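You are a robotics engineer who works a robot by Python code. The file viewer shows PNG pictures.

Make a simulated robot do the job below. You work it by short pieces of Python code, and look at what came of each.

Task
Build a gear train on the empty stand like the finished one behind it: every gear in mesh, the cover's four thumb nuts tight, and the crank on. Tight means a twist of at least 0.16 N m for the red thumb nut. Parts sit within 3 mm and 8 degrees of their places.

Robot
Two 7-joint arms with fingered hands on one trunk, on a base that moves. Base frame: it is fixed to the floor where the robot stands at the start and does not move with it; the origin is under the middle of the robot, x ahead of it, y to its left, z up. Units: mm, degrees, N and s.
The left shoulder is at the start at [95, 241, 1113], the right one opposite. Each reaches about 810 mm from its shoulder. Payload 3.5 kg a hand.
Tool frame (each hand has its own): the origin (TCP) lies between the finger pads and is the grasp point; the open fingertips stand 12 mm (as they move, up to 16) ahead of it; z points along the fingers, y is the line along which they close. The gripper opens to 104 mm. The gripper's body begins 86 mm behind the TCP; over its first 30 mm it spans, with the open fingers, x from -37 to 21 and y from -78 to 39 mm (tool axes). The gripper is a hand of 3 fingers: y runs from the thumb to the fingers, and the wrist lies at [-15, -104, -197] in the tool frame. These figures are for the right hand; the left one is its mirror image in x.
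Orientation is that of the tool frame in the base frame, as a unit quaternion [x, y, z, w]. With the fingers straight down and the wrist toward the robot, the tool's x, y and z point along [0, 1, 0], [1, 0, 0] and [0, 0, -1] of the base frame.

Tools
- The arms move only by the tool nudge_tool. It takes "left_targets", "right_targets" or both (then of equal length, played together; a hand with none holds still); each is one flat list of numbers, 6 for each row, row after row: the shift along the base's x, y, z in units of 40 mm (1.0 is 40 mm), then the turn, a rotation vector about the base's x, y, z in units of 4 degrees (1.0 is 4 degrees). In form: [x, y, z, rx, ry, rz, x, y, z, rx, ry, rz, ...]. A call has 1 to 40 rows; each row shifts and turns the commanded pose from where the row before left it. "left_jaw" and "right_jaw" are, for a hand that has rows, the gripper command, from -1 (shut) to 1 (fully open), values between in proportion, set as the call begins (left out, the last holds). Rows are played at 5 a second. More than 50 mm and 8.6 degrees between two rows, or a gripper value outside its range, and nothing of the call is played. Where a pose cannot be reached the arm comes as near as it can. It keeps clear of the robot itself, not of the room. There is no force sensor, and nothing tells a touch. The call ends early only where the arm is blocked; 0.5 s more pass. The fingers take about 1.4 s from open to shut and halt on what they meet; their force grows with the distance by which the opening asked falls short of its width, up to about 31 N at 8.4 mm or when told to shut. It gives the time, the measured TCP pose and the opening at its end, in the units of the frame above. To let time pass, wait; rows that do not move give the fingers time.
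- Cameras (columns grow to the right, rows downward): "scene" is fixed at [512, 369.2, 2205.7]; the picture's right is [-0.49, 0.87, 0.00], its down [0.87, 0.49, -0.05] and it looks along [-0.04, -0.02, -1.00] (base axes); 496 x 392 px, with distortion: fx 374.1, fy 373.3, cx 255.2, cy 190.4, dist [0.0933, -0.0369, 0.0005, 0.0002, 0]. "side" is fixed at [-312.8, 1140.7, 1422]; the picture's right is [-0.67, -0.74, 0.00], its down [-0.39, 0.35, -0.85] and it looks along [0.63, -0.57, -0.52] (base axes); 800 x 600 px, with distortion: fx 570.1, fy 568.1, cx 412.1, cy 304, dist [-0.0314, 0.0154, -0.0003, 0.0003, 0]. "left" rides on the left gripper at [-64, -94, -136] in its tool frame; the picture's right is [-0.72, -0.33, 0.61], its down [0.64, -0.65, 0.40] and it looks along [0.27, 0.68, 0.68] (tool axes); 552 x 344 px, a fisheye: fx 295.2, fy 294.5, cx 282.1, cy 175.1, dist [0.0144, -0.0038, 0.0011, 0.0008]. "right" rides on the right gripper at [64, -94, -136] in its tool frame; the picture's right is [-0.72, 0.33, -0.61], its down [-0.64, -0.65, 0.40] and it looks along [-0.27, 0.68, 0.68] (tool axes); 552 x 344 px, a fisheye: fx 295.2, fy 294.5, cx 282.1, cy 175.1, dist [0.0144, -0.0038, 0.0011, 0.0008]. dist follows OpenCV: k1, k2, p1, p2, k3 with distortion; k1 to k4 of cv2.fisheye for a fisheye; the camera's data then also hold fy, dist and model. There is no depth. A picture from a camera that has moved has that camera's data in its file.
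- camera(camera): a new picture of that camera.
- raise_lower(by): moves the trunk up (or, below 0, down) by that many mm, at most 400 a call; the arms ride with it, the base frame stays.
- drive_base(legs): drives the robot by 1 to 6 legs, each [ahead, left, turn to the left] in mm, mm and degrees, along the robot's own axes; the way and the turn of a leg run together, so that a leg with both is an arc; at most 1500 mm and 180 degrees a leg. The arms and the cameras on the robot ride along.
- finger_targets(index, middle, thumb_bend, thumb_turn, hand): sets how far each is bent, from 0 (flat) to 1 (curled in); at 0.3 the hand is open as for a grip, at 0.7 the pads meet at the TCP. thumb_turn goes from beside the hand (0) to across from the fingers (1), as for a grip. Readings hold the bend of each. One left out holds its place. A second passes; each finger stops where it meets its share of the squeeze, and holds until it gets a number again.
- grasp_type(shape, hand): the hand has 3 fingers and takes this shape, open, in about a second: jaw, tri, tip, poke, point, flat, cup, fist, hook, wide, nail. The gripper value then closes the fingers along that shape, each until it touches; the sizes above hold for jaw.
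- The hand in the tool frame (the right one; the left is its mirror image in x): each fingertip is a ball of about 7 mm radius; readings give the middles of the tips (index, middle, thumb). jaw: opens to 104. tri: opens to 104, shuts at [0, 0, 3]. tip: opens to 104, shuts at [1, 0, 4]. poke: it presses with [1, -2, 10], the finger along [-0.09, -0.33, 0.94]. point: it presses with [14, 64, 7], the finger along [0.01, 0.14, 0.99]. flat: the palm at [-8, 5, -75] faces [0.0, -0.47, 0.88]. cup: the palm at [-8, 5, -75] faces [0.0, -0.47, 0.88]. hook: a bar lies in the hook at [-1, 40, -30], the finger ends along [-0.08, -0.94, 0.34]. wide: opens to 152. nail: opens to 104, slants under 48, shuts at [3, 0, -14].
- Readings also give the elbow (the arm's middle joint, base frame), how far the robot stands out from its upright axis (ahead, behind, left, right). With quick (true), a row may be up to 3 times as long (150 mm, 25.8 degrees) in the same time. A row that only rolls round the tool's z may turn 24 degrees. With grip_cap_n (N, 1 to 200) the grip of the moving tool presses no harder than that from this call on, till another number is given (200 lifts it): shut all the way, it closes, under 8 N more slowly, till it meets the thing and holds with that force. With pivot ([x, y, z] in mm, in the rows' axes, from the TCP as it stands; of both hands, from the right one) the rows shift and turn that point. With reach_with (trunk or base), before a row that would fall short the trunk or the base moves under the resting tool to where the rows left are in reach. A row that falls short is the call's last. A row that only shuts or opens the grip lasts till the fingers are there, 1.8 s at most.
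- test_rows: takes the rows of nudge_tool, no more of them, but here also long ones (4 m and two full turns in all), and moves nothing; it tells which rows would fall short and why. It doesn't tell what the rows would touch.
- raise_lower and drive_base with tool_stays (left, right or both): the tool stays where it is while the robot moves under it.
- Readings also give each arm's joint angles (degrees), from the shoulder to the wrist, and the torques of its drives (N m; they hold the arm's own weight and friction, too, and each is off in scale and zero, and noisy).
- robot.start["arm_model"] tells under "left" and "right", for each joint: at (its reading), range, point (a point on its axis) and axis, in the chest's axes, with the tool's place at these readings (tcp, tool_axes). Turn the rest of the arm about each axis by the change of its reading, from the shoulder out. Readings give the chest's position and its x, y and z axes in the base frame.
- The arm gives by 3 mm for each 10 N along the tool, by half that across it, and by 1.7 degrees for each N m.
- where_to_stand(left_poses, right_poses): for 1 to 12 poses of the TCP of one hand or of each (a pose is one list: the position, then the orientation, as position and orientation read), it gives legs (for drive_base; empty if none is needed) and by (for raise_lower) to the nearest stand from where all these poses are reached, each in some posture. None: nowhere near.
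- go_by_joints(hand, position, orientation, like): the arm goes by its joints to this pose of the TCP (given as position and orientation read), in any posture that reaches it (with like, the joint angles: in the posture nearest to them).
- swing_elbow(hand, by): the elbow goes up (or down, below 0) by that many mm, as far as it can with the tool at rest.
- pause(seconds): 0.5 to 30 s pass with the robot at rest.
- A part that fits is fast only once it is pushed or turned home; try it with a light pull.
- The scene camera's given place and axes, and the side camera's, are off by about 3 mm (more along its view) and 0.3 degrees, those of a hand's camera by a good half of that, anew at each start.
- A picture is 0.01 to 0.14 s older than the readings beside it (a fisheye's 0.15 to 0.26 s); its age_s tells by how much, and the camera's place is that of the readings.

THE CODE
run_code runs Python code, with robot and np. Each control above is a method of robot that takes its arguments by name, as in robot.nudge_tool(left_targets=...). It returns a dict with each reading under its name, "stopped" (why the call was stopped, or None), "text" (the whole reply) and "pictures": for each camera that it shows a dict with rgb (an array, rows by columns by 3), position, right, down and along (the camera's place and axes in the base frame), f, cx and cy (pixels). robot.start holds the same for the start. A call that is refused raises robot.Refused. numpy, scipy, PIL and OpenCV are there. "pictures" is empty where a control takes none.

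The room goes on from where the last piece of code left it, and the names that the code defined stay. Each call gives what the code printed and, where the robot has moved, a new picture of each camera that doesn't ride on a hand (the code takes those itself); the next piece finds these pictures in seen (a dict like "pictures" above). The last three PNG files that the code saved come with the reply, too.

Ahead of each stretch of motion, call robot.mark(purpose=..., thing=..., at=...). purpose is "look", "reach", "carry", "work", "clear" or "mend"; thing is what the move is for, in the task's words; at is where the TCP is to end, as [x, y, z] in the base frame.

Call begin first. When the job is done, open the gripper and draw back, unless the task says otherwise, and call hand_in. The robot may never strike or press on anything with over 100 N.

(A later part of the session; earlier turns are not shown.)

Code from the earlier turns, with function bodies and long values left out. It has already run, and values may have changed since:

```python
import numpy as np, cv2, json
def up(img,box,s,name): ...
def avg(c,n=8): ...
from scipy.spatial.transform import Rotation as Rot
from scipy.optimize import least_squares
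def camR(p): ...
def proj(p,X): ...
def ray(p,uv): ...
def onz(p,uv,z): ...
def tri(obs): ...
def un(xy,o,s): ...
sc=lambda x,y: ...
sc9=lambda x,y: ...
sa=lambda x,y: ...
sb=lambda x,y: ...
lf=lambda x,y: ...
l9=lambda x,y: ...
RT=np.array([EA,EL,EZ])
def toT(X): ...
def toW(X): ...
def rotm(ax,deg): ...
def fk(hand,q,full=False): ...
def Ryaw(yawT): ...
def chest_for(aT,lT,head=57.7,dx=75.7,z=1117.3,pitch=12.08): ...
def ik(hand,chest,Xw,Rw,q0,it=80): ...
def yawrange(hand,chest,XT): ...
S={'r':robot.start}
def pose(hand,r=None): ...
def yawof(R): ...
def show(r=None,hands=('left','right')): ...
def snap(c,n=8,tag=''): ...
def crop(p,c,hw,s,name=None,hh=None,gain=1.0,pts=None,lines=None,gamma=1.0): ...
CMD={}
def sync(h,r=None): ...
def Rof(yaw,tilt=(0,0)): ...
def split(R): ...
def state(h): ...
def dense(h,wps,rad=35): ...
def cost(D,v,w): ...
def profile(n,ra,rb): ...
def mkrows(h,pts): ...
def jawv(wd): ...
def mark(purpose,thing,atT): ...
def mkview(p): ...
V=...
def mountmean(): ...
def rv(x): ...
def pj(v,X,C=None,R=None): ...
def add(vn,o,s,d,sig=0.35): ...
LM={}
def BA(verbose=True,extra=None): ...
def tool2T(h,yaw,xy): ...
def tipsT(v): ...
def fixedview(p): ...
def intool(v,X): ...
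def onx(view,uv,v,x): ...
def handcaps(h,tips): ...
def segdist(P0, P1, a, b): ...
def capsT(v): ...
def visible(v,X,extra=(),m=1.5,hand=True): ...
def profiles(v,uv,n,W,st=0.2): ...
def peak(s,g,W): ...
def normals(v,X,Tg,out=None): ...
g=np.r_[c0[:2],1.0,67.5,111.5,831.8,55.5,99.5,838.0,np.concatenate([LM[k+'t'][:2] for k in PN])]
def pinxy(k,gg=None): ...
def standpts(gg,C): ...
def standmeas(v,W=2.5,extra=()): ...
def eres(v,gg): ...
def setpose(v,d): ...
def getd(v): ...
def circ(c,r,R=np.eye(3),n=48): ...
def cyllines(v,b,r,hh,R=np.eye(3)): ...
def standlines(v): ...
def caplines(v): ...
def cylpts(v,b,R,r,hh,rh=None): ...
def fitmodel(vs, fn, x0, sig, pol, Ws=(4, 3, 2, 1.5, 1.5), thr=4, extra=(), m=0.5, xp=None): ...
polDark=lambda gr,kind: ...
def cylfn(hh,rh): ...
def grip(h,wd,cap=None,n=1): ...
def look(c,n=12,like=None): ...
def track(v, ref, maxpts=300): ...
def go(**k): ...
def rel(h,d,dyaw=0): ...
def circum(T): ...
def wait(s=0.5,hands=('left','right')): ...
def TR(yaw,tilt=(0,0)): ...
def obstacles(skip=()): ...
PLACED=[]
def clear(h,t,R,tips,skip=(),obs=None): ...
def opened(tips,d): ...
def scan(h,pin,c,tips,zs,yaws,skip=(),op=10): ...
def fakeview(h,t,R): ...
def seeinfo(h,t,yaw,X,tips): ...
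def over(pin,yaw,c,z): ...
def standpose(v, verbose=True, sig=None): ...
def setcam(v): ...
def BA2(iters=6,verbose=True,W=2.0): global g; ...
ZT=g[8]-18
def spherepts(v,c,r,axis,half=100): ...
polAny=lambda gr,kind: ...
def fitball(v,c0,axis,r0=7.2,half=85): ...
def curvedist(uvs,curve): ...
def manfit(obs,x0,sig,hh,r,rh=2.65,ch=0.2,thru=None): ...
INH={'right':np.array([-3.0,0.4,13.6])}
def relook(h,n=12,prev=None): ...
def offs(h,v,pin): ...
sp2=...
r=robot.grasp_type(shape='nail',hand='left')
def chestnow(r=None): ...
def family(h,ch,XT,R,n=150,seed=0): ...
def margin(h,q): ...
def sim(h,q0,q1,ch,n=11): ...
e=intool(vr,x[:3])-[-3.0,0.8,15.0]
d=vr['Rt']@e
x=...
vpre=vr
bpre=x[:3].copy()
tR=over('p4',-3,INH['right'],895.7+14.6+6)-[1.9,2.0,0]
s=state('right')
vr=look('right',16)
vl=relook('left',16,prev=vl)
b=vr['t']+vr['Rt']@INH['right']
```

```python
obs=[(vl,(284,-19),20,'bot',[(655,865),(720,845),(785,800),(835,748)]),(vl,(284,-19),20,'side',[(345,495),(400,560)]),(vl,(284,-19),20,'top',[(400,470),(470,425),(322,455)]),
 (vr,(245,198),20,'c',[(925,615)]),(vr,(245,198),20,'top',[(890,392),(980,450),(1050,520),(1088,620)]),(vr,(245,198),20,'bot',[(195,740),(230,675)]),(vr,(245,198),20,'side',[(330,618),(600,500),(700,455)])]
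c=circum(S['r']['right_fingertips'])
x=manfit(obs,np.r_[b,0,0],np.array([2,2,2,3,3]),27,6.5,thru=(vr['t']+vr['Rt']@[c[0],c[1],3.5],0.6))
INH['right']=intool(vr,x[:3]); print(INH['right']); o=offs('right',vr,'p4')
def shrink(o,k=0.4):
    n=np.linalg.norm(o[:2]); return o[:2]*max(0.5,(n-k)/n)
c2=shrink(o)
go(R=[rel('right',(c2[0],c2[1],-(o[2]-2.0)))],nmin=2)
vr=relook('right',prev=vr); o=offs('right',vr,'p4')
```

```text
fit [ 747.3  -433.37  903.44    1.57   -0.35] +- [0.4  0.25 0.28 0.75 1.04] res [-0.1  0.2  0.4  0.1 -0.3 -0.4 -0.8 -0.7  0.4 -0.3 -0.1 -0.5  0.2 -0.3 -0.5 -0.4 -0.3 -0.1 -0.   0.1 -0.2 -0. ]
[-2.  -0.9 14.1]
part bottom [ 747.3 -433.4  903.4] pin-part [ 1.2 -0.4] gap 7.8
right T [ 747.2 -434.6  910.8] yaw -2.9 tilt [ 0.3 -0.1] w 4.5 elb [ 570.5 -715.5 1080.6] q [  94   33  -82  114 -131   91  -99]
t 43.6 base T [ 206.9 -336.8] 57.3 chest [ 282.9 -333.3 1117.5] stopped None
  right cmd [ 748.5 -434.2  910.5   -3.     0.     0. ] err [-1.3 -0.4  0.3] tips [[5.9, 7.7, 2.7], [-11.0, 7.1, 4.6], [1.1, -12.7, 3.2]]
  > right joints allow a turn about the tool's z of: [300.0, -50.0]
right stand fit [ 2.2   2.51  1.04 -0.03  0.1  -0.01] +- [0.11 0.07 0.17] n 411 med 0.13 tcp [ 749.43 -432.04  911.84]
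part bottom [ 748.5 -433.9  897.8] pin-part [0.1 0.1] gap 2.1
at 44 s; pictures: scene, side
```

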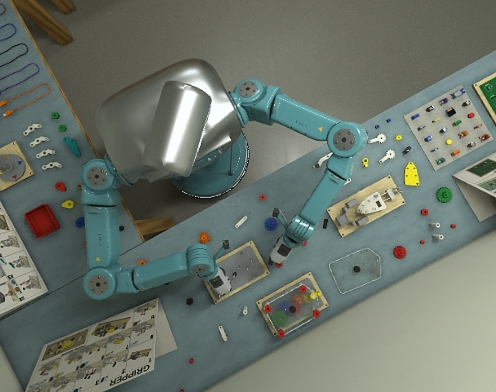

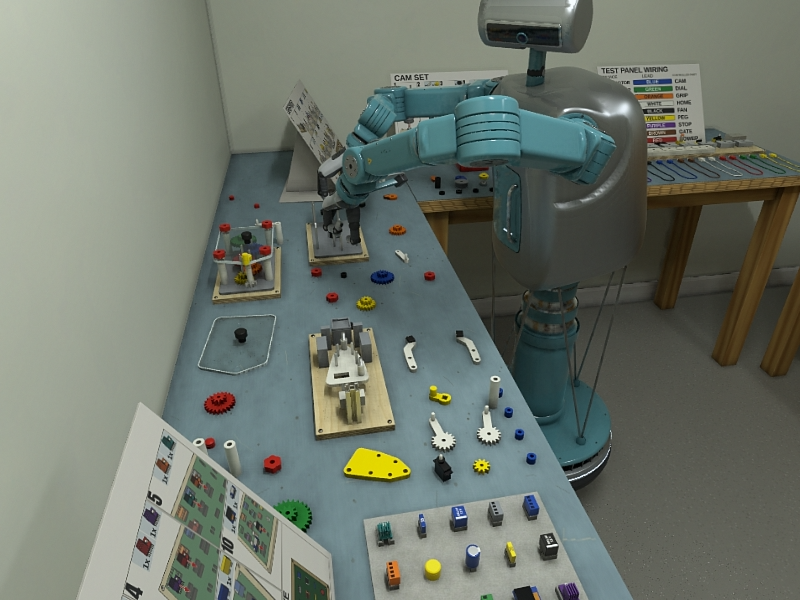

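```python
def rows_to(h,pts,wd=None,cap=None,quiet=False):
    rows,end=mkrows(h,np.array(pts,float)); t=robot.test_rows(**{h+'_targets':rows})
    if 'every row is in reach' not in t['text']: print('NOT MOVED',t['text']); raise RuntimeError('reach')
    kw={h+'_targets':rows}
    if wd is not None: kw[h+'_jaw']=jawv(wd)
    if cap is not None: kw['grip_cap_n']=cap
    r=robot.nudge_tool(**kw); S['r']=r; CMD[h]=end
    if r['stopped']: print('STOPPED',r['stopped'])
    for l in r['text'].split('\n'):
        if 'reach' in l or 'block' in l: print('  >',l)
    if not quiet: show(r,(h,)); print(' ',h,'cmd',state(h),'err',toT(pose(h)[0])-CMD[h][0],'tips',r[h+'_fingertips'])
    return r
def steps(depth,start=(1.5,2,2,3,4,6),vmax=9,end=(5,2.5)):
    st=list(start); 
    while st and sum(st)+sum(end)>depth: st.pop()
    rem=depth-sum(st)-sum(end)
    if rem<0: n=max(1,int(np.ceil(depth/2.5))); return [depth/n]*n
    n=int(np.ceil(rem/vmax)); return st+([rem/n]*n if n else [])+list(end)
def plunge(h,depth,lat=(0,0),dyaw=0,**k):
    s=state(h); z=np.cumsum(steps(depth,**{a:b for a,b in k.items() if a in('start','vmax','end')}))
    return rows_to(h,[s+[lat[0],lat[1],-zz,dyaw*zz/depth,0,0] for zz in z],**{a:b for a,b in k.items() if a in('wd','cap','quiet')})
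plunge('right',897.8-839.5)
mark('clear','27 mm black spacer',(748,-434,945))
grip('right',22)
vr=relook('right',prev=vr); b=np.r_[pinxy('p4'),g[8]]
crop(vr['p'],(270,230),50,12,'a.png',gamma=0.55,lines=cyllines(vr,b,6.5,27))
print(clear('right',vr['t'],vr['Rt'],S['r']['right_fingertips']))
```

```text
right T [ 746.8 -434.8  853.4] yaw -2.9 tilt [ 0.3 -0.1] w 5.0 elb [ 565.5 -711.1 1051. ] q [  89   33  -87  113 -138   86  -96]
t 46.4 base T [ 206.9 -336.8] 57.3 chest [ 282.9 -333.3 1117.5] stopped None
  right cmd [ 748.5 -434.2  852.2   -3.     0.     0. ] err [-1.7 -0.7  1.2] tips [[5.9, 7.7, 2.7], [-11.0, 5.7, 4.3], [0.7, -12.5, 2.8]]
right T [ 746.7 -434.8  853.5] yaw -2.9 tilt [ 0.3 -0.1] w 21.4 elb [ 565.5 -711.1 1051. ] q [  89   33  -87  113 -138   86  -96]
t 47.7 base T [ 206.9 -336.8] 57.3 chest [ 282.8 -333.2 1117.5] stopped None
tips [[5.7, 18.7, 3.6], [-11.0, 17.8, 4.2], [-0.2, -18.8, 3.2]] bend [0.62, 0.61, 0.62, 1.0]
right stand fit [ 2.33  3.16 -0.46 -0.03  0.03  0.03] +- [0.04 0.03 0.13] n 351 med 0.11 tcp [ 749.   -431.64  853.04]
a.png origin (220, 180) scale 12
(8.5, 'p4')
at 48 s; pictures: scene, side, a.png
```

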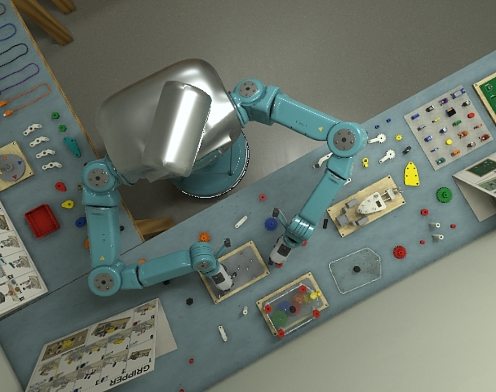

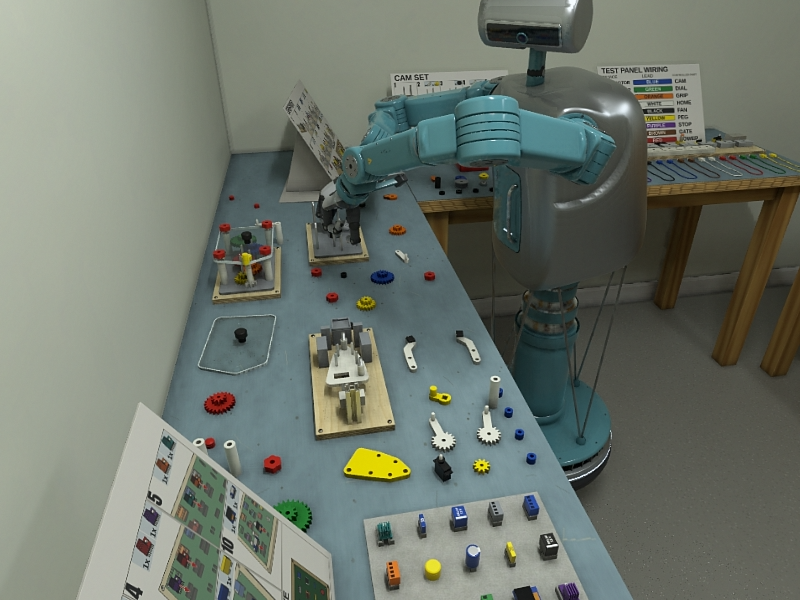

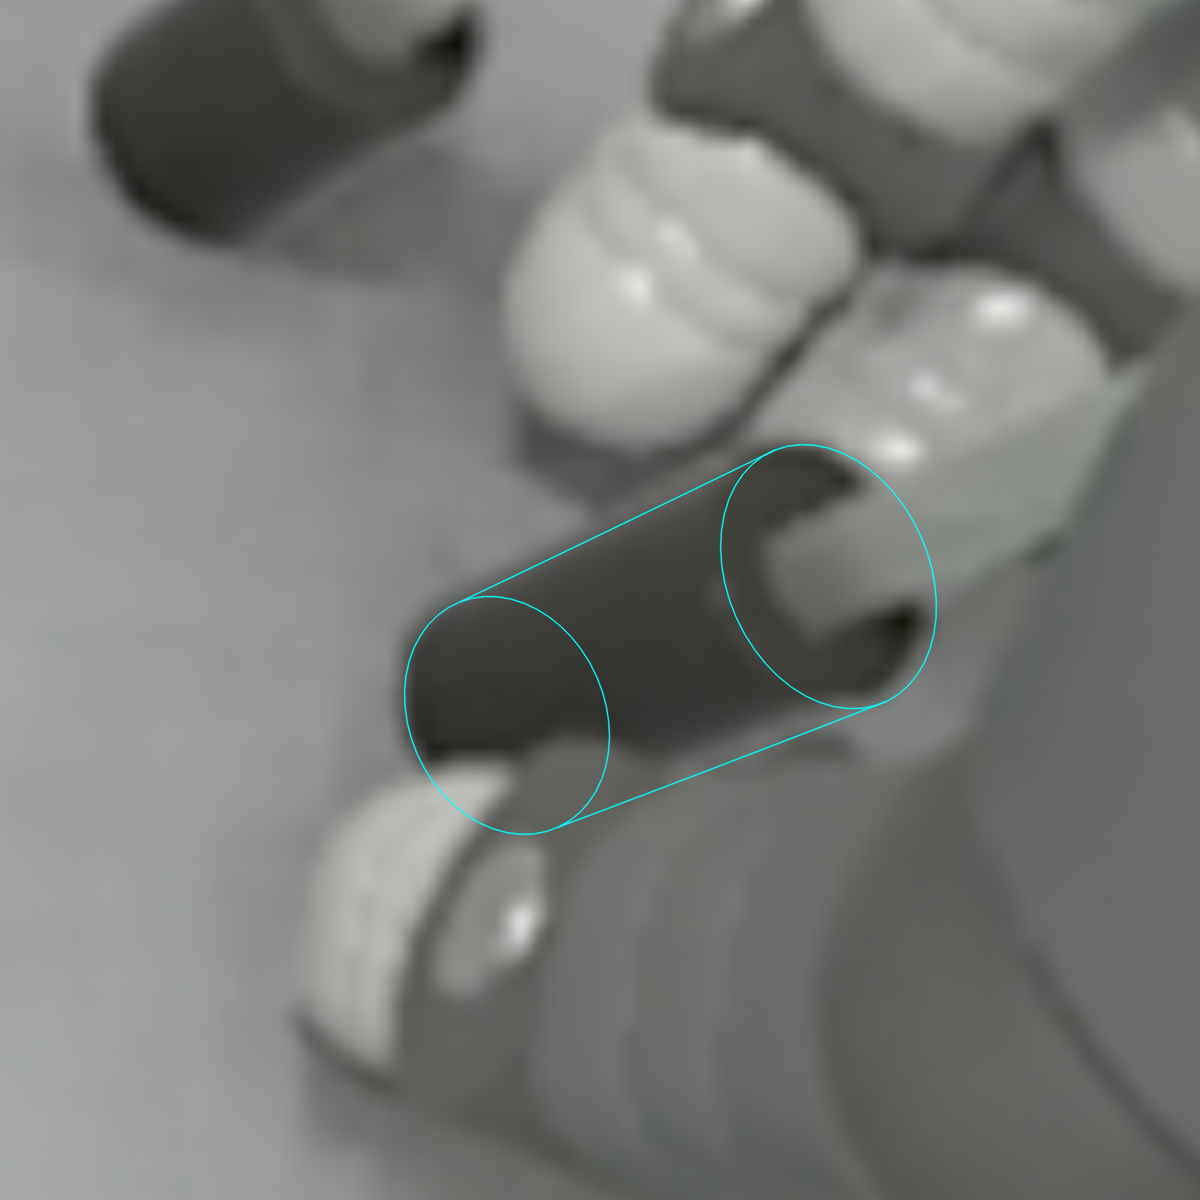

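```python
V['R9']=vr
PLACED.append((np.r_[pinxy('p4'),838],np.r_[pinxy('p4'),859],6.5,'p4'))
print('card top',tri([(V['sd'],np.array([300,80.])),(V['sc'],np.array([160,298.]))]))
ch=chestnow()
def Rroll(ybear,roll):  # left hand: y at bearing, rolled so that the middle-finger side goes down
    R0=Ryaw(ybear); return R0@rotm([0,1,0],-roll)
Rp=Rroll(40,84); print(RT@Rp)
for name,X,R in (('pick',(768,-36,814),Ryaw(50)),('high',(768,-36,980),Ryaw(50)),('place',(778,-475,926),Rp)):
    F=family('left',ch,X,R,100); print(name,len(F))
    F=[f for f in F if margin('left',f[0])>4]
    for q,el in sorted(F,key=lambda a:(a[0][5]>0,a[1][2]))[::max(1,len(F)//8)]: print('  ',np.round(q),'elbow',el,'margin %.0f'%margin('left',q))
```

```text
card top (array([ 755.4, -571.2, 1166.6]), array([23.3,  2.3, 11. , 23.4]))
[[-0.1  0.8  0.6]
 [ 0.1  0.6 -0.8]
 [-1.   0.  -0.1]]
pick 52
   [  37.   -4.    1.  105.  -32. -102.   35.] elbow [ 458.1 -112.6  853.6] margin 13
   [ 39. -16.  11. 105. -43. -94.  25.] elbow [ 459.2 -169.6  865.1] margin 7
   [  41.   20.  -20.  105.   -7. -111.   60.] elbow [467.9  -1.  876.1] margin 4
   [  73.   47.  -72.  105.   34. -100.  101.] elbow [ 507.7  106.7 1012.3] margin 15
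   [ 113.   42. -124.  105.   56.  -79.  122.] elbow [ 541.5   92.3 1142.1] margin 23
   [ 122.   36. -138.  105.   61.  -70.  128.] elbow [ 550.6   69.4 1179.3] margin 9
   [  38.  -13.    9.  105.  140.   96. -153.] elbow [ 458.5 -156.7  861. ] margin 10
   [  79.   48.  -79.  105. -142.   98.  -75.] elbow [ 512.7  110.1 1030.7] margin 17
   [ 112.   43. -124.  105. -124.   79.  -58.] elbow [ 541.1   93.  1140.5] margin 23
   [ -61.  142.   46.  105. -120.   73.  -54.] elbow [ 547.8   77.6 1168. ] margin 5
high 53
   [ 103.   48.  -79.  107.   57. -110.   99.] elbow [ 525.1  113.5 1121.4] margin 5
   [ 116.   49.  -95.  107.   64. -103.  103.] elbow [ 518.5  114.9 1161.9] margin 12
   [ 128.   47. -111.  107.   70.  -94.  107.] elbow [ 511.8  108.9 1200.8] margin 21
   [-42. 137.  54. 107.  77. -85. 109.] elbow [ 504.9   94.8 1239.8] margin 10
   [-38. 139.  49. 107.  79. -82. 110.] elbow [ 502.    86.5 1255.4] margin 8
   [ 108.   49.  -86.  107. -120.  107.  -79.] elbow [ 522.3  115.1 1138.5] margin 8
   [ -47.  135.   61.  107. -106.   90.  -72.] elbow [ 508.2  102.7 1221. ] margin 12
   [ 144.   39. -134.  107. -100.   80.  -69.] elbow [ 500.6   82.1 1262.7] margin 13
place 44
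   [ 27. -15. -46.  94. -54. -46. 135.] elbow [ 395.6 -191.5  842.1] margin 8
   [ 24. -18. -43.  94. -55. -42. 131.] elbow [ 381.4 -204.7  842.8] margin 5
   [ 40.  -5. -61.  94. -47. -59. 149.] elbow [ 457.1 -145.8  857.7] margin 18
   [ 43.  -4. -63.  94. -46. -61. 151.] elbow [ 467.3 -139.8  862.9] margin 19
   [ 59.   1. -81.  94. -35. -73. 166.] elbow [ 527.3 -114.9  910.4] margin 6
   [  88.   -1. -111.   94.  -13.  -86. -165.] elbow [ 591.8 -128.5 1027.8] margin 7
   [ 107.  -13. -132.   94.    8.  -87. -141.] elbow [ 592.1 -184.5 1119.8] margin 10
   [ 47.  -2. -68.  94. 137.  65. -25.] elbow [ 483.2 -131.4  872.6] margin 21
   [ 71.   2. -93.  94. 153.  80.  -3.] elbow [ 561.  -111.8  955.1] margin 11
at 48 s; pictures: none, as the robot has not moved
```

```python
_hc=handcaps
def handcaps(h,tips):
    T=np.array(tips,float)
    if T[1][2]>-25: return _hc(h,tips)
    s=1 if h=='left' else -1; T=T*[s,1,1]; C=[]
    t=T[0]; k=np.clip((3-t[2])/17,0,1); dip=t+np.array([-2,8+7*k,-12+8*k]); pip=np.array([-7,0.5*t[1]+27+4*k,-33-6*k])
    C+=[(np.array([-11,22,-77.]),pip,10.),(pip,dip,8.7),(dip,t,7.4)]
    t=T[1]; pip=np.array([14,23,-33.]); dip=np.array([11,-1,-31.]); C+=[(np.array([16,28,-76.]),pip,10.),(pip,dip,8.7),(dip,t,7.4)]
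    t=T[2]; k=np.clip((3-t[2])/17,0,1); ip=t+np.array([0,-7-10*k,-16+13*k]); mc=np.array([0,ip[1]*0.3-30,-48.-3*k]); md=np.array([0,-31,-68.])
    C+=[(t,ip,7.8),(ip,mc,10.),(mc,md,13.),(md,np.array([0,-24,-85.]),18.5)]
    C=[(a*[s,1,1],b*[s,1,1],r) for a,b,r in C]
    return C+_hc(h,[[0,24,4],[0,24,4],[0,-24,4]])[10:]
tipsN=[[-2.2,12,-14],[9,-4,-46.6],[-2,-14,-14]]
def best_posture(h,ch,X,R,seeds,zmin=940):
    best=None
    for s0 in seeds:
        q,e,el=ik(h,ch,toW(X),R,s0)
        if e<0.5 and el[2]>zmin and (best is None or margin(h,q)>best[0]): best=(round(margin(h,q)),np.round(q).astype(int),np.round(el))
    return best
seedsP=[[a,b,c,94,d,-75,e] for a,b,c,d in((60,10,-70,-30),(75,15,-90,-15),(90,15,-100,0),(100,10,-120,10)) for e in(100,160)]
for roll in (84,75):
  for yb in (-20,0,10,20,30,40,60,80):
    R=Rroll(yb,roll); Rt=RT@R; t=np.r_[pinxy('p5'),895.7-8]-Rt@[28,-1,-13]
    print(roll,yb,t,'clear',clear('left',t,Rt,opened(tipsN,10),skip=('p5',)),best_posture('left',ch,t,R,seedsP))
print('card top',tri([(V['R2'],un((1276,258),(0,0),2.5)),(V['R1'],un((876,250),(0,0),2.5))]))
crop(vl['p'],(280,200),130,5,'b.png',gamma=0.55,lines=caplines(vl));
```

```text
84 -20 [ 764.3 -480.4  914.2] clear (-3.4, 'p1') (38, array([ 83,  15, -98,  73,  34,  17, 126]), array([ 584.,  -41., 1011.]))
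84 0 [ 769.8 -481.1  914.2] clear (-17.0, 's1') (5, array([ 66,  17, -80,  90, -23, -17, 167]), array([547., -31., 944.]))
84 10 [ 772.6 -480.6  914.2] clear (-6.4, 's1') None
84 20 [ 775.2 -479.8  914.2] clear (1.4, 'p3') None
84 30 [ 777.6 -478.4  914.2] clear (-0.1, 'p3') None
84 40 [ 779.8 -476.7  914.2] clear (3.3, 'p3') None
84 60 [ 783.  -472.3  914.2] clear (1.6, 'p4') None
84 80 [ 784.6 -467.   914.2] clear (-1.5, 'p4') None
75 -20 [ 763.  -484.2  911.4] clear (9.2, 's3') (38, array([  91,   15, -106,   77,   43,   11,  119]), array([ 595.,  -43., 1048.]))
75 0 [ 769.8 -485.   911.4] clear (1.4, 's1') (39, array([ 67,  16, -76,  92,   6, -24, 132]), array([550., -35., 947.]))
75 10 [ 773.2 -484.5  911.4] clear (9.6, 's1') (22, array([ 68,  15, -80,  96,  -9, -38, 150]), array([553., -44., 949.]))
75 20 [ 776.5 -483.5  911.4] clear (9.4, 'p3') (10, array([ 72,  12, -88,  97, -15, -54, 162]), array([564., -61., 963.]))
75 30 [ 779.6 -481.9  911.4] clear (8.4, 'p3') (6, array([ 72,   7, -90,  96, -17, -68, 166]), array([566., -87., 962.]))
75 40 [ 782.3 -479.7  911.4] clear (9.6, 'p3') (5, array([ 70,   1, -89,  93, -19, -80, 167]), array([ 560., -119.,  955.]))
75 60 [ 786.5 -474.2  911.4] clear (6.1, 'p4') (3, array([ 67, -13, -86,  78, -25, -98, 169]), array([ 539., -189.,  948.]))
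75 80 [ 788.5 -467.7  911.4] clear (2.5, 'p4') None
card top (array([ 860.1, -700.4, 1085.2]), array([ 0. , -0.3,  0. ,  0.3]))
b.png origin (150, 70) scale 5
at 48 s; pictures: b.png
```

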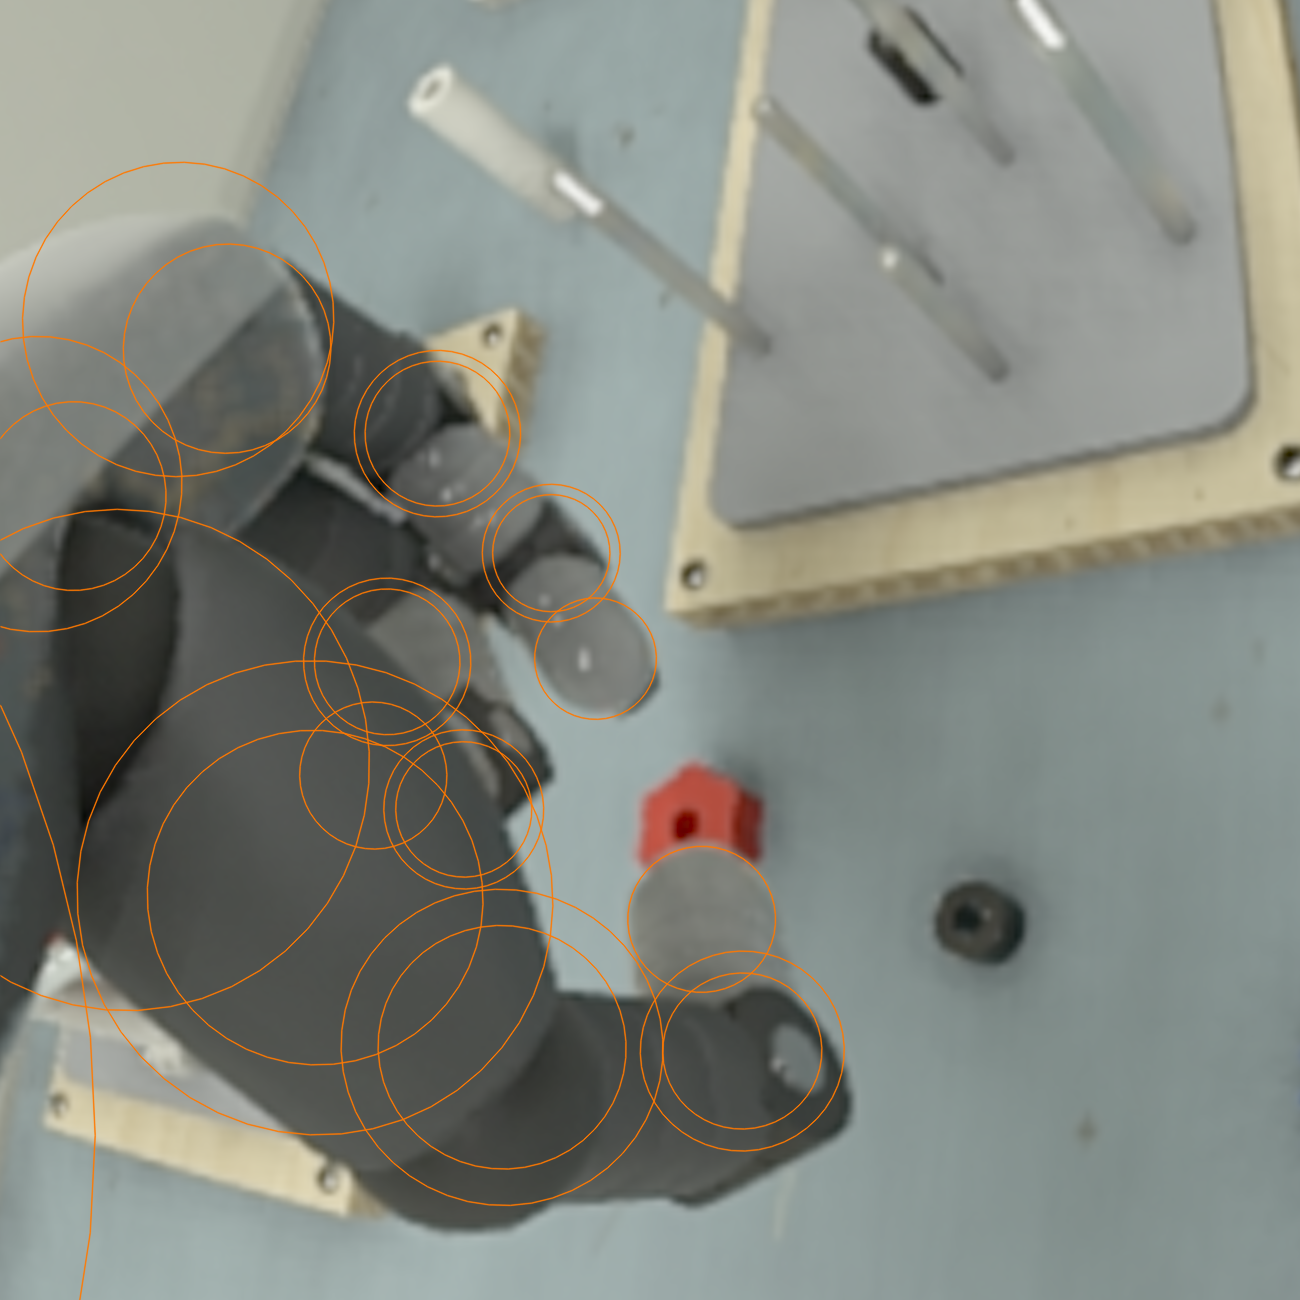

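```python
def walk(h,ch,q,pts):
    for X,R in pts: q,e,el=ik(h,ch,toW(X),R,q)
    return q,e,el
qB,e,el=ik('left',ch,toW((768,-36,940)),Ryaw(50),[100,47,-95,106,52,-95,108]); print(qB,e,el)
for A,yaw in (((748,-228,960),-55),((700,-100,980),-20),((660,-20,980),0),((640,0,980),-10)):
    s0=state('left'); qA,e,el=walk('left',ch,np.array(S['r']['left_joint angles']),[(s0[:3]+(np.array(A)-s0[:3])*t,Ryaw(s0[3]+(yaw-s0[3])*t)) for t in np.linspace(0.1,1,10)])
    print(A,qA,e); sim('left',qA,qB,ch,6)
```

```text
[ 106.9   49.6  -91.6  108.3   58.  -102.   104.7] 0.0572598570234437 [ 521.   117.3 1130.7]
(748, -228, 960) [-48.6 140.9  59.3 104.3 108.  -37.4   2.6] 0.06629467897796329
0.0 tcp [ 747.9 -228.   960. ] z axis [ 0. -0. -1.] elbow [ 528.8   77.4 1222.8] cam [ 638.7 -188.4 1097. ]
0.2 tcp [ 752.4   30.3 1004.8] z axis [-0.1  0.1 -1. ] elbow [ 412.2  153.3 1252.6] cam [ 653.7  -31.9 1141.3]
0.4 tcp [683.2 154.3 968.1] z axis [-0.1 -0.1 -1. ] elbow [ 331.3  199.4 1188.3] cam [ 639.7   73.5 1122.5]
0.6 tcp [671.9 121.3 890.8] z axis [-0.2 -0.4 -0.9] elbow [ 344.3  206.9 1096.7] cam [ 668.7   67.8 1062.2]
0.8 tcp [714.9  22.2 873.7] z axis [-0.2 -0.3 -0.9] elbow [ 433.5  176.5 1064.9] cam [ 726.6  -37.4 1042.7]
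1.0 tcp [767.9 -36.  940. ] z axis [ 0. -0. -1.] elbow [ 521.   117.3 1130.7] cam [ 757.9 -151.7 1077. ]
(700, -100, 980) [-25.7 120.9  41.9 126.5  82.1 -47.4  48. ] 0.0034764335682873648
0.0 tcp [ 700. -100.  980.] z axis [ 0. -0. -1.] elbow [ 426.3  155.5 1235.9] cam [ 587.8 -130.2 1117. ]
0.2 tcp [698.2  44.5 982.6] z axis [ 0.  -0.1 -1. ] elbow [ 350.   193.8 1199.9] cam [ 617.9  -29.9 1125. ]
0.4 tcp [683.3  90.8 938. ] z axis [ 0.  -0.3 -1. ] elbow [ 329.9  208.7 1127.4] cam [ 640.9   22.8 1098.7]
0.6 tcp [698.3  50.9 893.4] z axis [-0.  -0.4 -0.9] elbow [ 374.3  198.4 1069.1] cam [ 683.    -0.6 1064.8]
0.8 tcp [730.7 -12.6 890. ] z axis [-0.1 -0.3 -0.9] elbow [ 454.1  165.9 1066.8] cam [ 728.   -78.5 1057.1]
1.0 tcp [767.9 -36.  940. ] z axis [ 0. -0. -1.] elbow [ 521.   117.3 1130.7] cam [ 757.9 -151.7 1077. ]
(660, -20, 980) [-13.1 103.1  35.1 135.3  73.8 -66.5  59. ] 0.006185382273645883
0.0 tcp [660. -20. 980.] z axis [-0. -0. -1.] elbow [ 361.7  197.  1179.6] cam [ 564.9  -86.7 1117. ]
0.2 tcp [662.7  42.7 958.2] z axis [-0.  -0.2 -1. ] elbow [ 333.2  208.2 1130.1] cam [ 600.8  -31.7 1109.5]
0.4 tcp [673.9  44.1 921.2] z axis [-0.  -0.3 -0.9] elbow [ 349.9  204.3 1076.7] cam [ 639.4  -16.  1086.9]
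0.6 tcp [699.8   4.4 896.5] z axis [-0.1 -0.4 -0.9] elbow [ 404.   185.8 1049.6] cam [ 684.5  -48.4 1067.5]
0.8 tcp [731.8 -35.  899.5] z axis [-0.1 -0.3 -1. ] elbow [ 471.   155.4 1067.5] cam [ 725.1 -107.2 1063.8]
1.0 tcp [767.9 -36.  940. ] z axis [ 0. -0. -1.] elbow [ 521.   117.3 1130.7] cam [ 757.9 -151.7 1077. ]
(640, 0, 980) [-10.4  89.2  38.  135.1  78.7 -71.4  37.4] 0.009248081142227187
0.0 tcp [640.  -0. 980.] z axis [-0. -0. -1.] elbow [ 330.6  208.9 1117. ] cam [ 534.8  -49.2 1117. ]
0.2 tcp [650.   20.2 948.8] z axis [-0.1 -0.2 -1. ] elbow [ 333.3  206.1 1073.9] cam [ 576.5  -31.4 1104.3]
0.4 tcp [670.3   1.3 917.8] z axis [-0.1 -0.3 -0.9] elbow [ 368.4  193.9 1040.1] cam [ 625.3  -41.6 1086.3]
0.6 tcp [698.2 -35.  900.7] z axis [-0.2 -0.4 -0.9] elbow [ 424.7  173.3 1034.4] cam [ 675.2  -80.9 1072.8]
0.8 tcp [730.1 -56.5 904. ] z axis [-0.1 -0.3 -1. ] elbow [ 482.6  146.8 1065.6] cam [ 718.6 -128.8 1067.9]
1.0 tcp [767.9 -36.  940. ] z axis [ 0. -0. -1.] elbow [ 521.   117.3 1130.7] cam [ 757.9 -151.7 1077. ]
at 48 s; pictures: none, as the robot has not moved
```

```python
s=state('right')
mark('mend','fallen 36 mm black spacer',(768,-36,970))
go(R=[(s[0],s[1],945),(750,-600,945,55),(750,-600,905,55)],L=[(700,-100,990,-20)],v=34,rad=25)
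qB,e,el=ik('left',chestnow(),toW((768,-36,970)),Ryaw(50),[112,48,-98,107,62,-100,106]); print(qB,e)
r=robot.go_by_joints(hand='left',position=toW((768,-36,970)).tolist(),orientation=Rot.from_matrix(Ryaw(50)).as_quat().tolist(),like=[float(x) for x in qB]); S['r']=r
show(); CMD['left']=[np.array([768,-36,970.]),Ryaw(50)]
vl=look('left',16); setpose(vl,[1.2,1.8,0,0,0,0]); vr=look('right'); setpose(vr,[2,2,0,0,0,0]); standpose(vr,sig=np.array([2.5]*3+[0.25]*3))
up(vl['p']['rgb'],(0,0,552,344),2.5,'a.png'); up(vr['p']['rgb'],(0,0,552,344),2.5,'b.png')
```

```text
NOT MOVED: right hand would fall short: row 10, 11 (row 10: joint 7 at its end (1 is at the shoulder); short by 19.0 mm and 7.0 degrees; another posture of the arm reaches the last pose; with reach_with the robot looks for a place from which the rows are in reach)
left fingertips at the last pose, as now bent (base frame): [[475.0, 548.0, 1004.0], [450.0, 543.0, 1037.0], [445.0, 524.0, 1005.0]]
right fingertips at the last pose, as now bent (base frame): [[895.0, 326.0, 901.0], [911.0, 333.0, 901.0], [915.0, 294.0, 902.0]]
Traceback (most recent call last):
  File "code52", line 4, in <module>
    go(R=[(s[0],s[1],945),(750,-600,945,55),(750,-600,905,55)],L=[(700,-100,990,-20)],v=34,rad=25)
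    ~~^^^^^^^^^^^^^^^^^^^^^^^^^^^^^^^^^^^^^^^^^^^^^^^^^^^^^^^^^^^^^^^^^^^^^^^^^^^^^^^^^^^^^^^^^^^^
  File "code20", line 8, in go
    if 'every row is in reach' not in r['text'] : print('NOT MOVED:',r['text']); raise RuntimeError('out of reach')
                                                                                 ^^^^^^^^^^^^^^^^^^^^^^^^^^^^^^^^^^
RuntimeError: out of reach
at 48 s; pictures: scene, side
```

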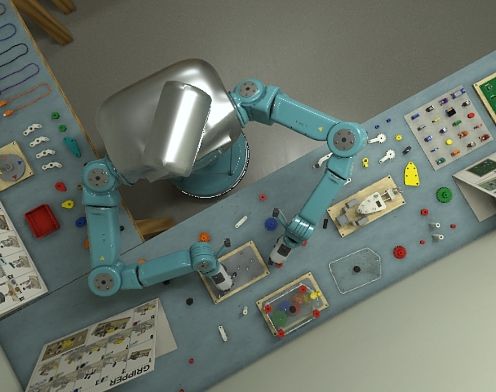

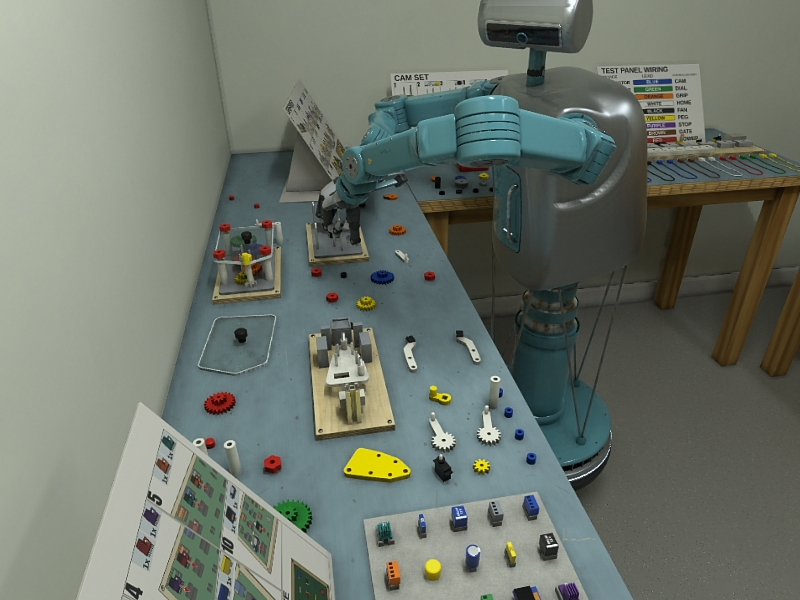

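```python
s=state('right')
mark('mend','fallen 36 mm black spacer',(768,-36,970))
go(R=[(s[0],s[1],945),(738,-590,945,36),(738,-590,905,36)],L=[(700,-100,990,-20)],v=34,rad=25)
qB,e,el=ik('left',chestnow(),toW((768,-36,970)),Ryaw(50),[112,48,-98,107,62,-100,106]); print(qB,e)
r=robot.go_by_joints(hand='left',position=toW((768,-36,970)).tolist(),orientation=Rot.from_matrix(Ryaw(50)).as_quat().tolist(),like=[float(x) for x in qB]); S['r']=r
show(); CMD['left']=[np.array([768,-36,970.]),Ryaw(50)]
vl=look('left',16); setpose(vl,[1.2,1.8,0,0,0,0]); vr=look('right'); setpose(vr,[2,2,0,0,0,0]); standpose(vr,sig=np.array([2.5]*3+[0.25]*3))
up(vl['p']['rgb'],(0,0,552,344),2.5,'a.png'); up(vr['p']['rgb'],(0,0,552,344),2.5,'b.png')
```

```text
left T [ 701.1 -101.1  991.5] yaw -19.8 tilt [-0.1 -0. ] w 24.3 elb [ 423.   154.1 1241.5] q [-24 122  42 126  85 -48  47]
right T [ 737.  -590.5  904.9] yaw 35.9 tilt [ 0.  -0.4] w 21.4 elb [ 444.5 -839.1 1084.1] q [  88   67  -76  113 -101   57 -169]
t 50.3 base T [ 206.8 -336.8] 57.3 chest [ 282.9 -333.5 1117.5] stopped None
  left cmd [ 700. -100.  990.  -20.    0.    0.] err [ 1.1 -1.1  1.5] tips [[-2.2, 18.9, -14.1], [9.1, -3.6, -46.6], [-2.0, -19.9, -14.4]]
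  right cmd [ 738. -590.  905.   36.    0.    0.] err [-1.  -0.5 -0.1] tips [[5.7, 18.7, 3.6], [-11.0, 17.8, 4.2], [-0.2, -18.8, 3.2]]
  > left joints allow a turn about the tool's z of: [150.0, -100.0]
  > right joints allow a turn about the tool's z of: [350.0, 0.0]
[ 115.    49.1  -96.4  107.5   63.4 -101.4  104.3] 0.006008354710724988
left T [768.4 -35.4 972. ] yaw 50.0 tilt [ 0.1 -0.2] w 24.3 elb [ 520.9  116.  1147.1] q [ 111   49  -92  108   61 -104  103]
right T [ 736.7 -590.1  904.9] yaw 35.9 tilt [ 0.  -0.4] w 21.4 elb [ 443.2 -840.9 1092.2] q [  90   67  -78  112 -101   56 -169]
t 55.0 base T [ 206.9 -336.8] 57.3 chest [ 283.7 -333.3 1119.5] stopped None
right stand fit [ 2.7   1.96 -1.07  0.16 -0.04  0.14] +- [0.13 0.09 0.43] n 442 med 0.08 tcp [ 739.39 -588.09  903.83]
at 55 s; pictures: scene, side, a.png, b.png
```

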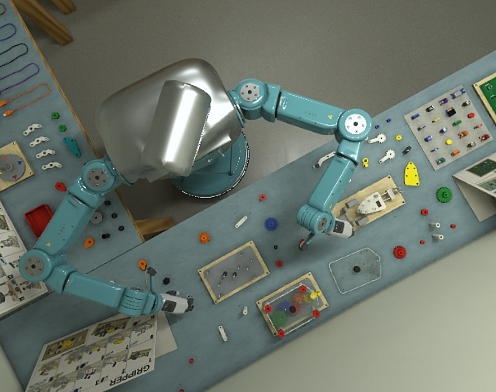

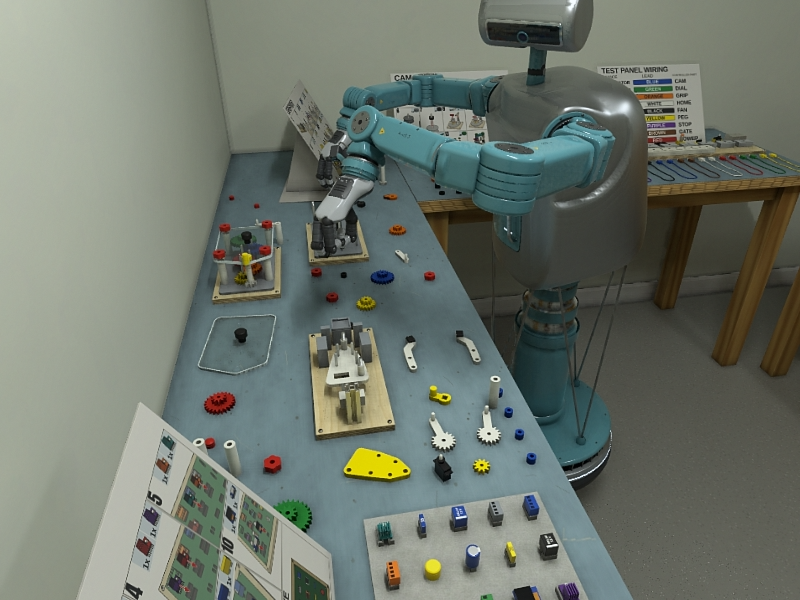

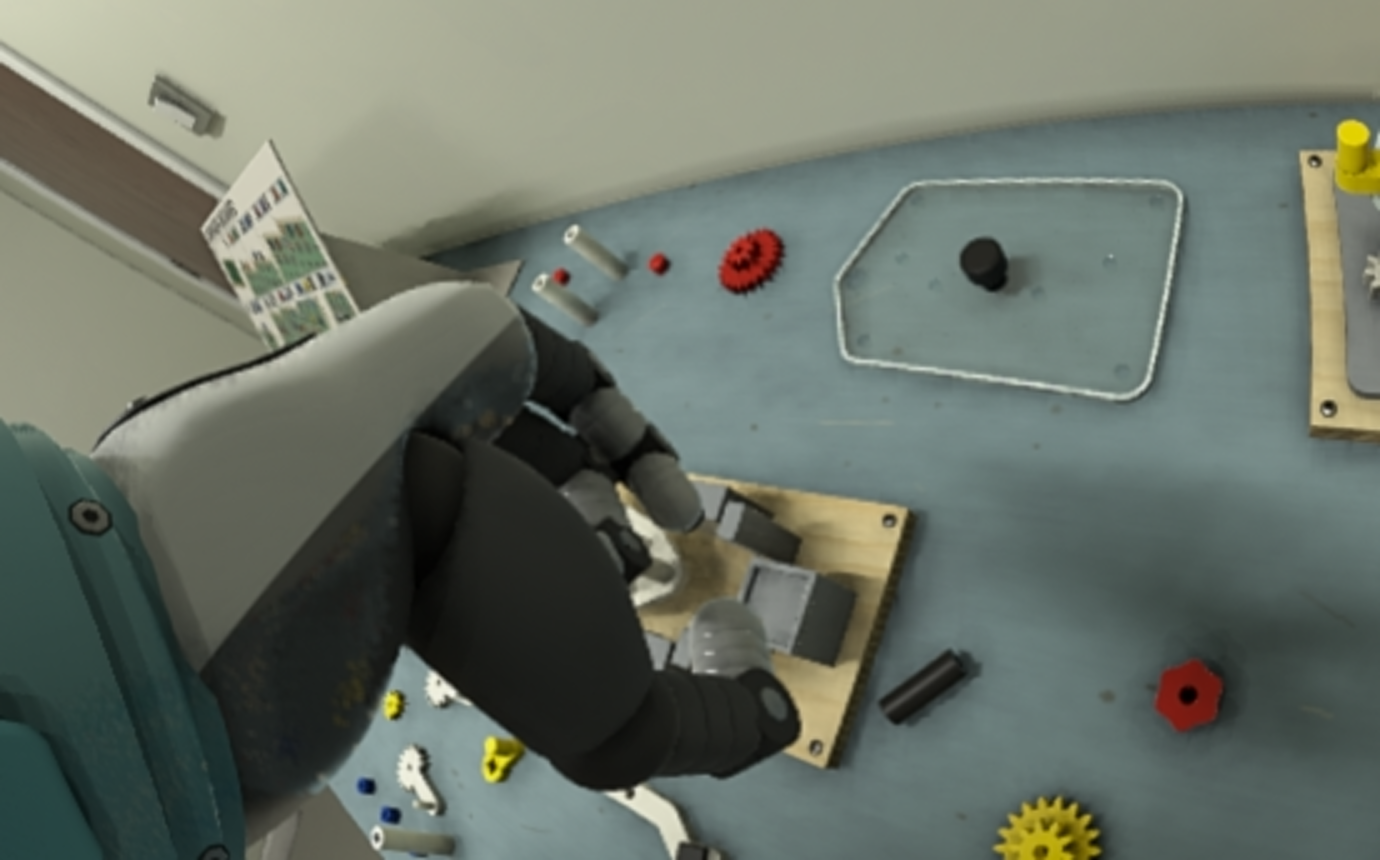

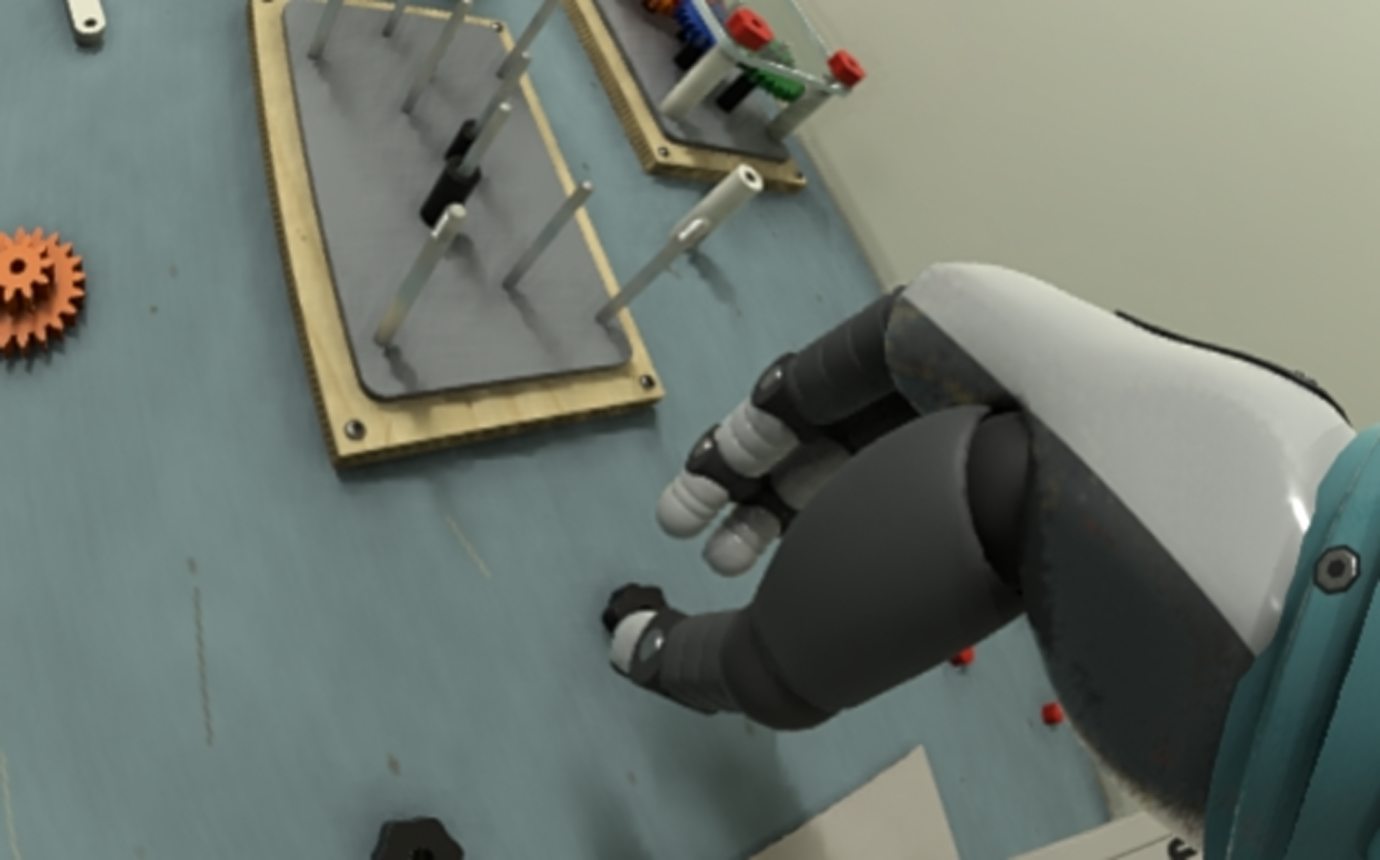

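```python
V['R10']=vr; V['L10']=vl
def pnp(v,picks,o=(0,0),s=2.5,d0=(1.2,1.8,0,0,0,0)):
    X=np.array([LM[k] for k in picks]); q=np.array([un(p,o,s) for p in picks.values()]); D=np.linalg.norm(X-v['C'],axis=1)
    def res(d): setpose(v,d); return np.r_[((pj(v,X)-q)/np.hypot(0.4,0.7*295/D)[:,None]).ravel(),(d-d0)/np.array([1.3]*3+[0.15]*3)]
    r=least_squares(res,np.array(d0,float),loss='soft_l1'); setpose(v,r.x)
    with np.printoptions(precision=2): print('pnp',r.x,{k:np.round(e,1).tolist() for k,e in zip(picks,pj(v,X)-q)})
picks=dict(nutB=(1188,694),yellow=(1041,852),gscr=(815,747),mscr1=(1328,408),mscr2=(1314,160),slvD=(572,236),slvC=(540,285),crank=(492,766),slvB=(377,838))
pnp(vl,picks); add('L10',(0,0),2.5,picks,0.5)
def Rlie(bear,pitch=0):
    b=np.radians(bear); p=np.radians(pitch); ax=np.array([np.cos(b)*np.cos(p),np.sin(b)*np.cos(p),np.sin(p)]); e1=np.cross([0,0,1.],ax); e1/=np.linalg.norm(e1); return np.c_[e1,np.cross(ax,e1),ax]
def liefn(v,x):
    R=Rlie(x[3],x[4]); return cylpts(v,x[:3]-18*R[:,2],R,6.45,36)
with np.printoptions(precision=2):
    x,sd,ms,q=fitmodel([vl],liefn,[761,-28,ZT+6.5,-40,0],[5,5,0.05,8,0.05],polDark,Ws=(5,4,3,2,1.5)); print(x,sd,q)
xT=x; R=Rlie(x[3]); crop(vl['p'],pj(vl,x[:3])[0],35,16,'a.png',gamma=0.6,lines=cyllines(vl,x[:3]-18*R[:,2],6.5,36,R))
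print('board edge',onz(vl,un((910,510),(0,0),2.5),ZT+12),onz(vl,un((830,768),(0,0),2.5),ZT+12))
crop(vl['p'],(405,115),80,9,'b.png',hh=55);
```

```text
pnp [-0.5   0.68 -2.39  0.05  0.08 -0.03] {'nutB': [0.0, 0.2], 'yellow': [-0.3, -0.2], 'gscr': [0.7, -0.1], 'mscr1': [-0.2, 0.1], 'mscr2': [-0.0, 0.5], 'slvD': [-0.2, -0.1], 'slvC': [0.2, -0.5], 'crank': [0.4, 1.0], 'slvB': [-0.4, 0.1]}
[760.68 -29.04 826.16 -38.42  -0.  ] [0.09 0.09 0.05 0.3  0.05] (108, 0.07)
a.png origin (334, 240) scale 16
board edge [831.2  -1.  831.7] [717.1  -4.4 831.7]
b.png origin (325, 60) scale 9
at 55 s; pictures: a.png, b.png
```

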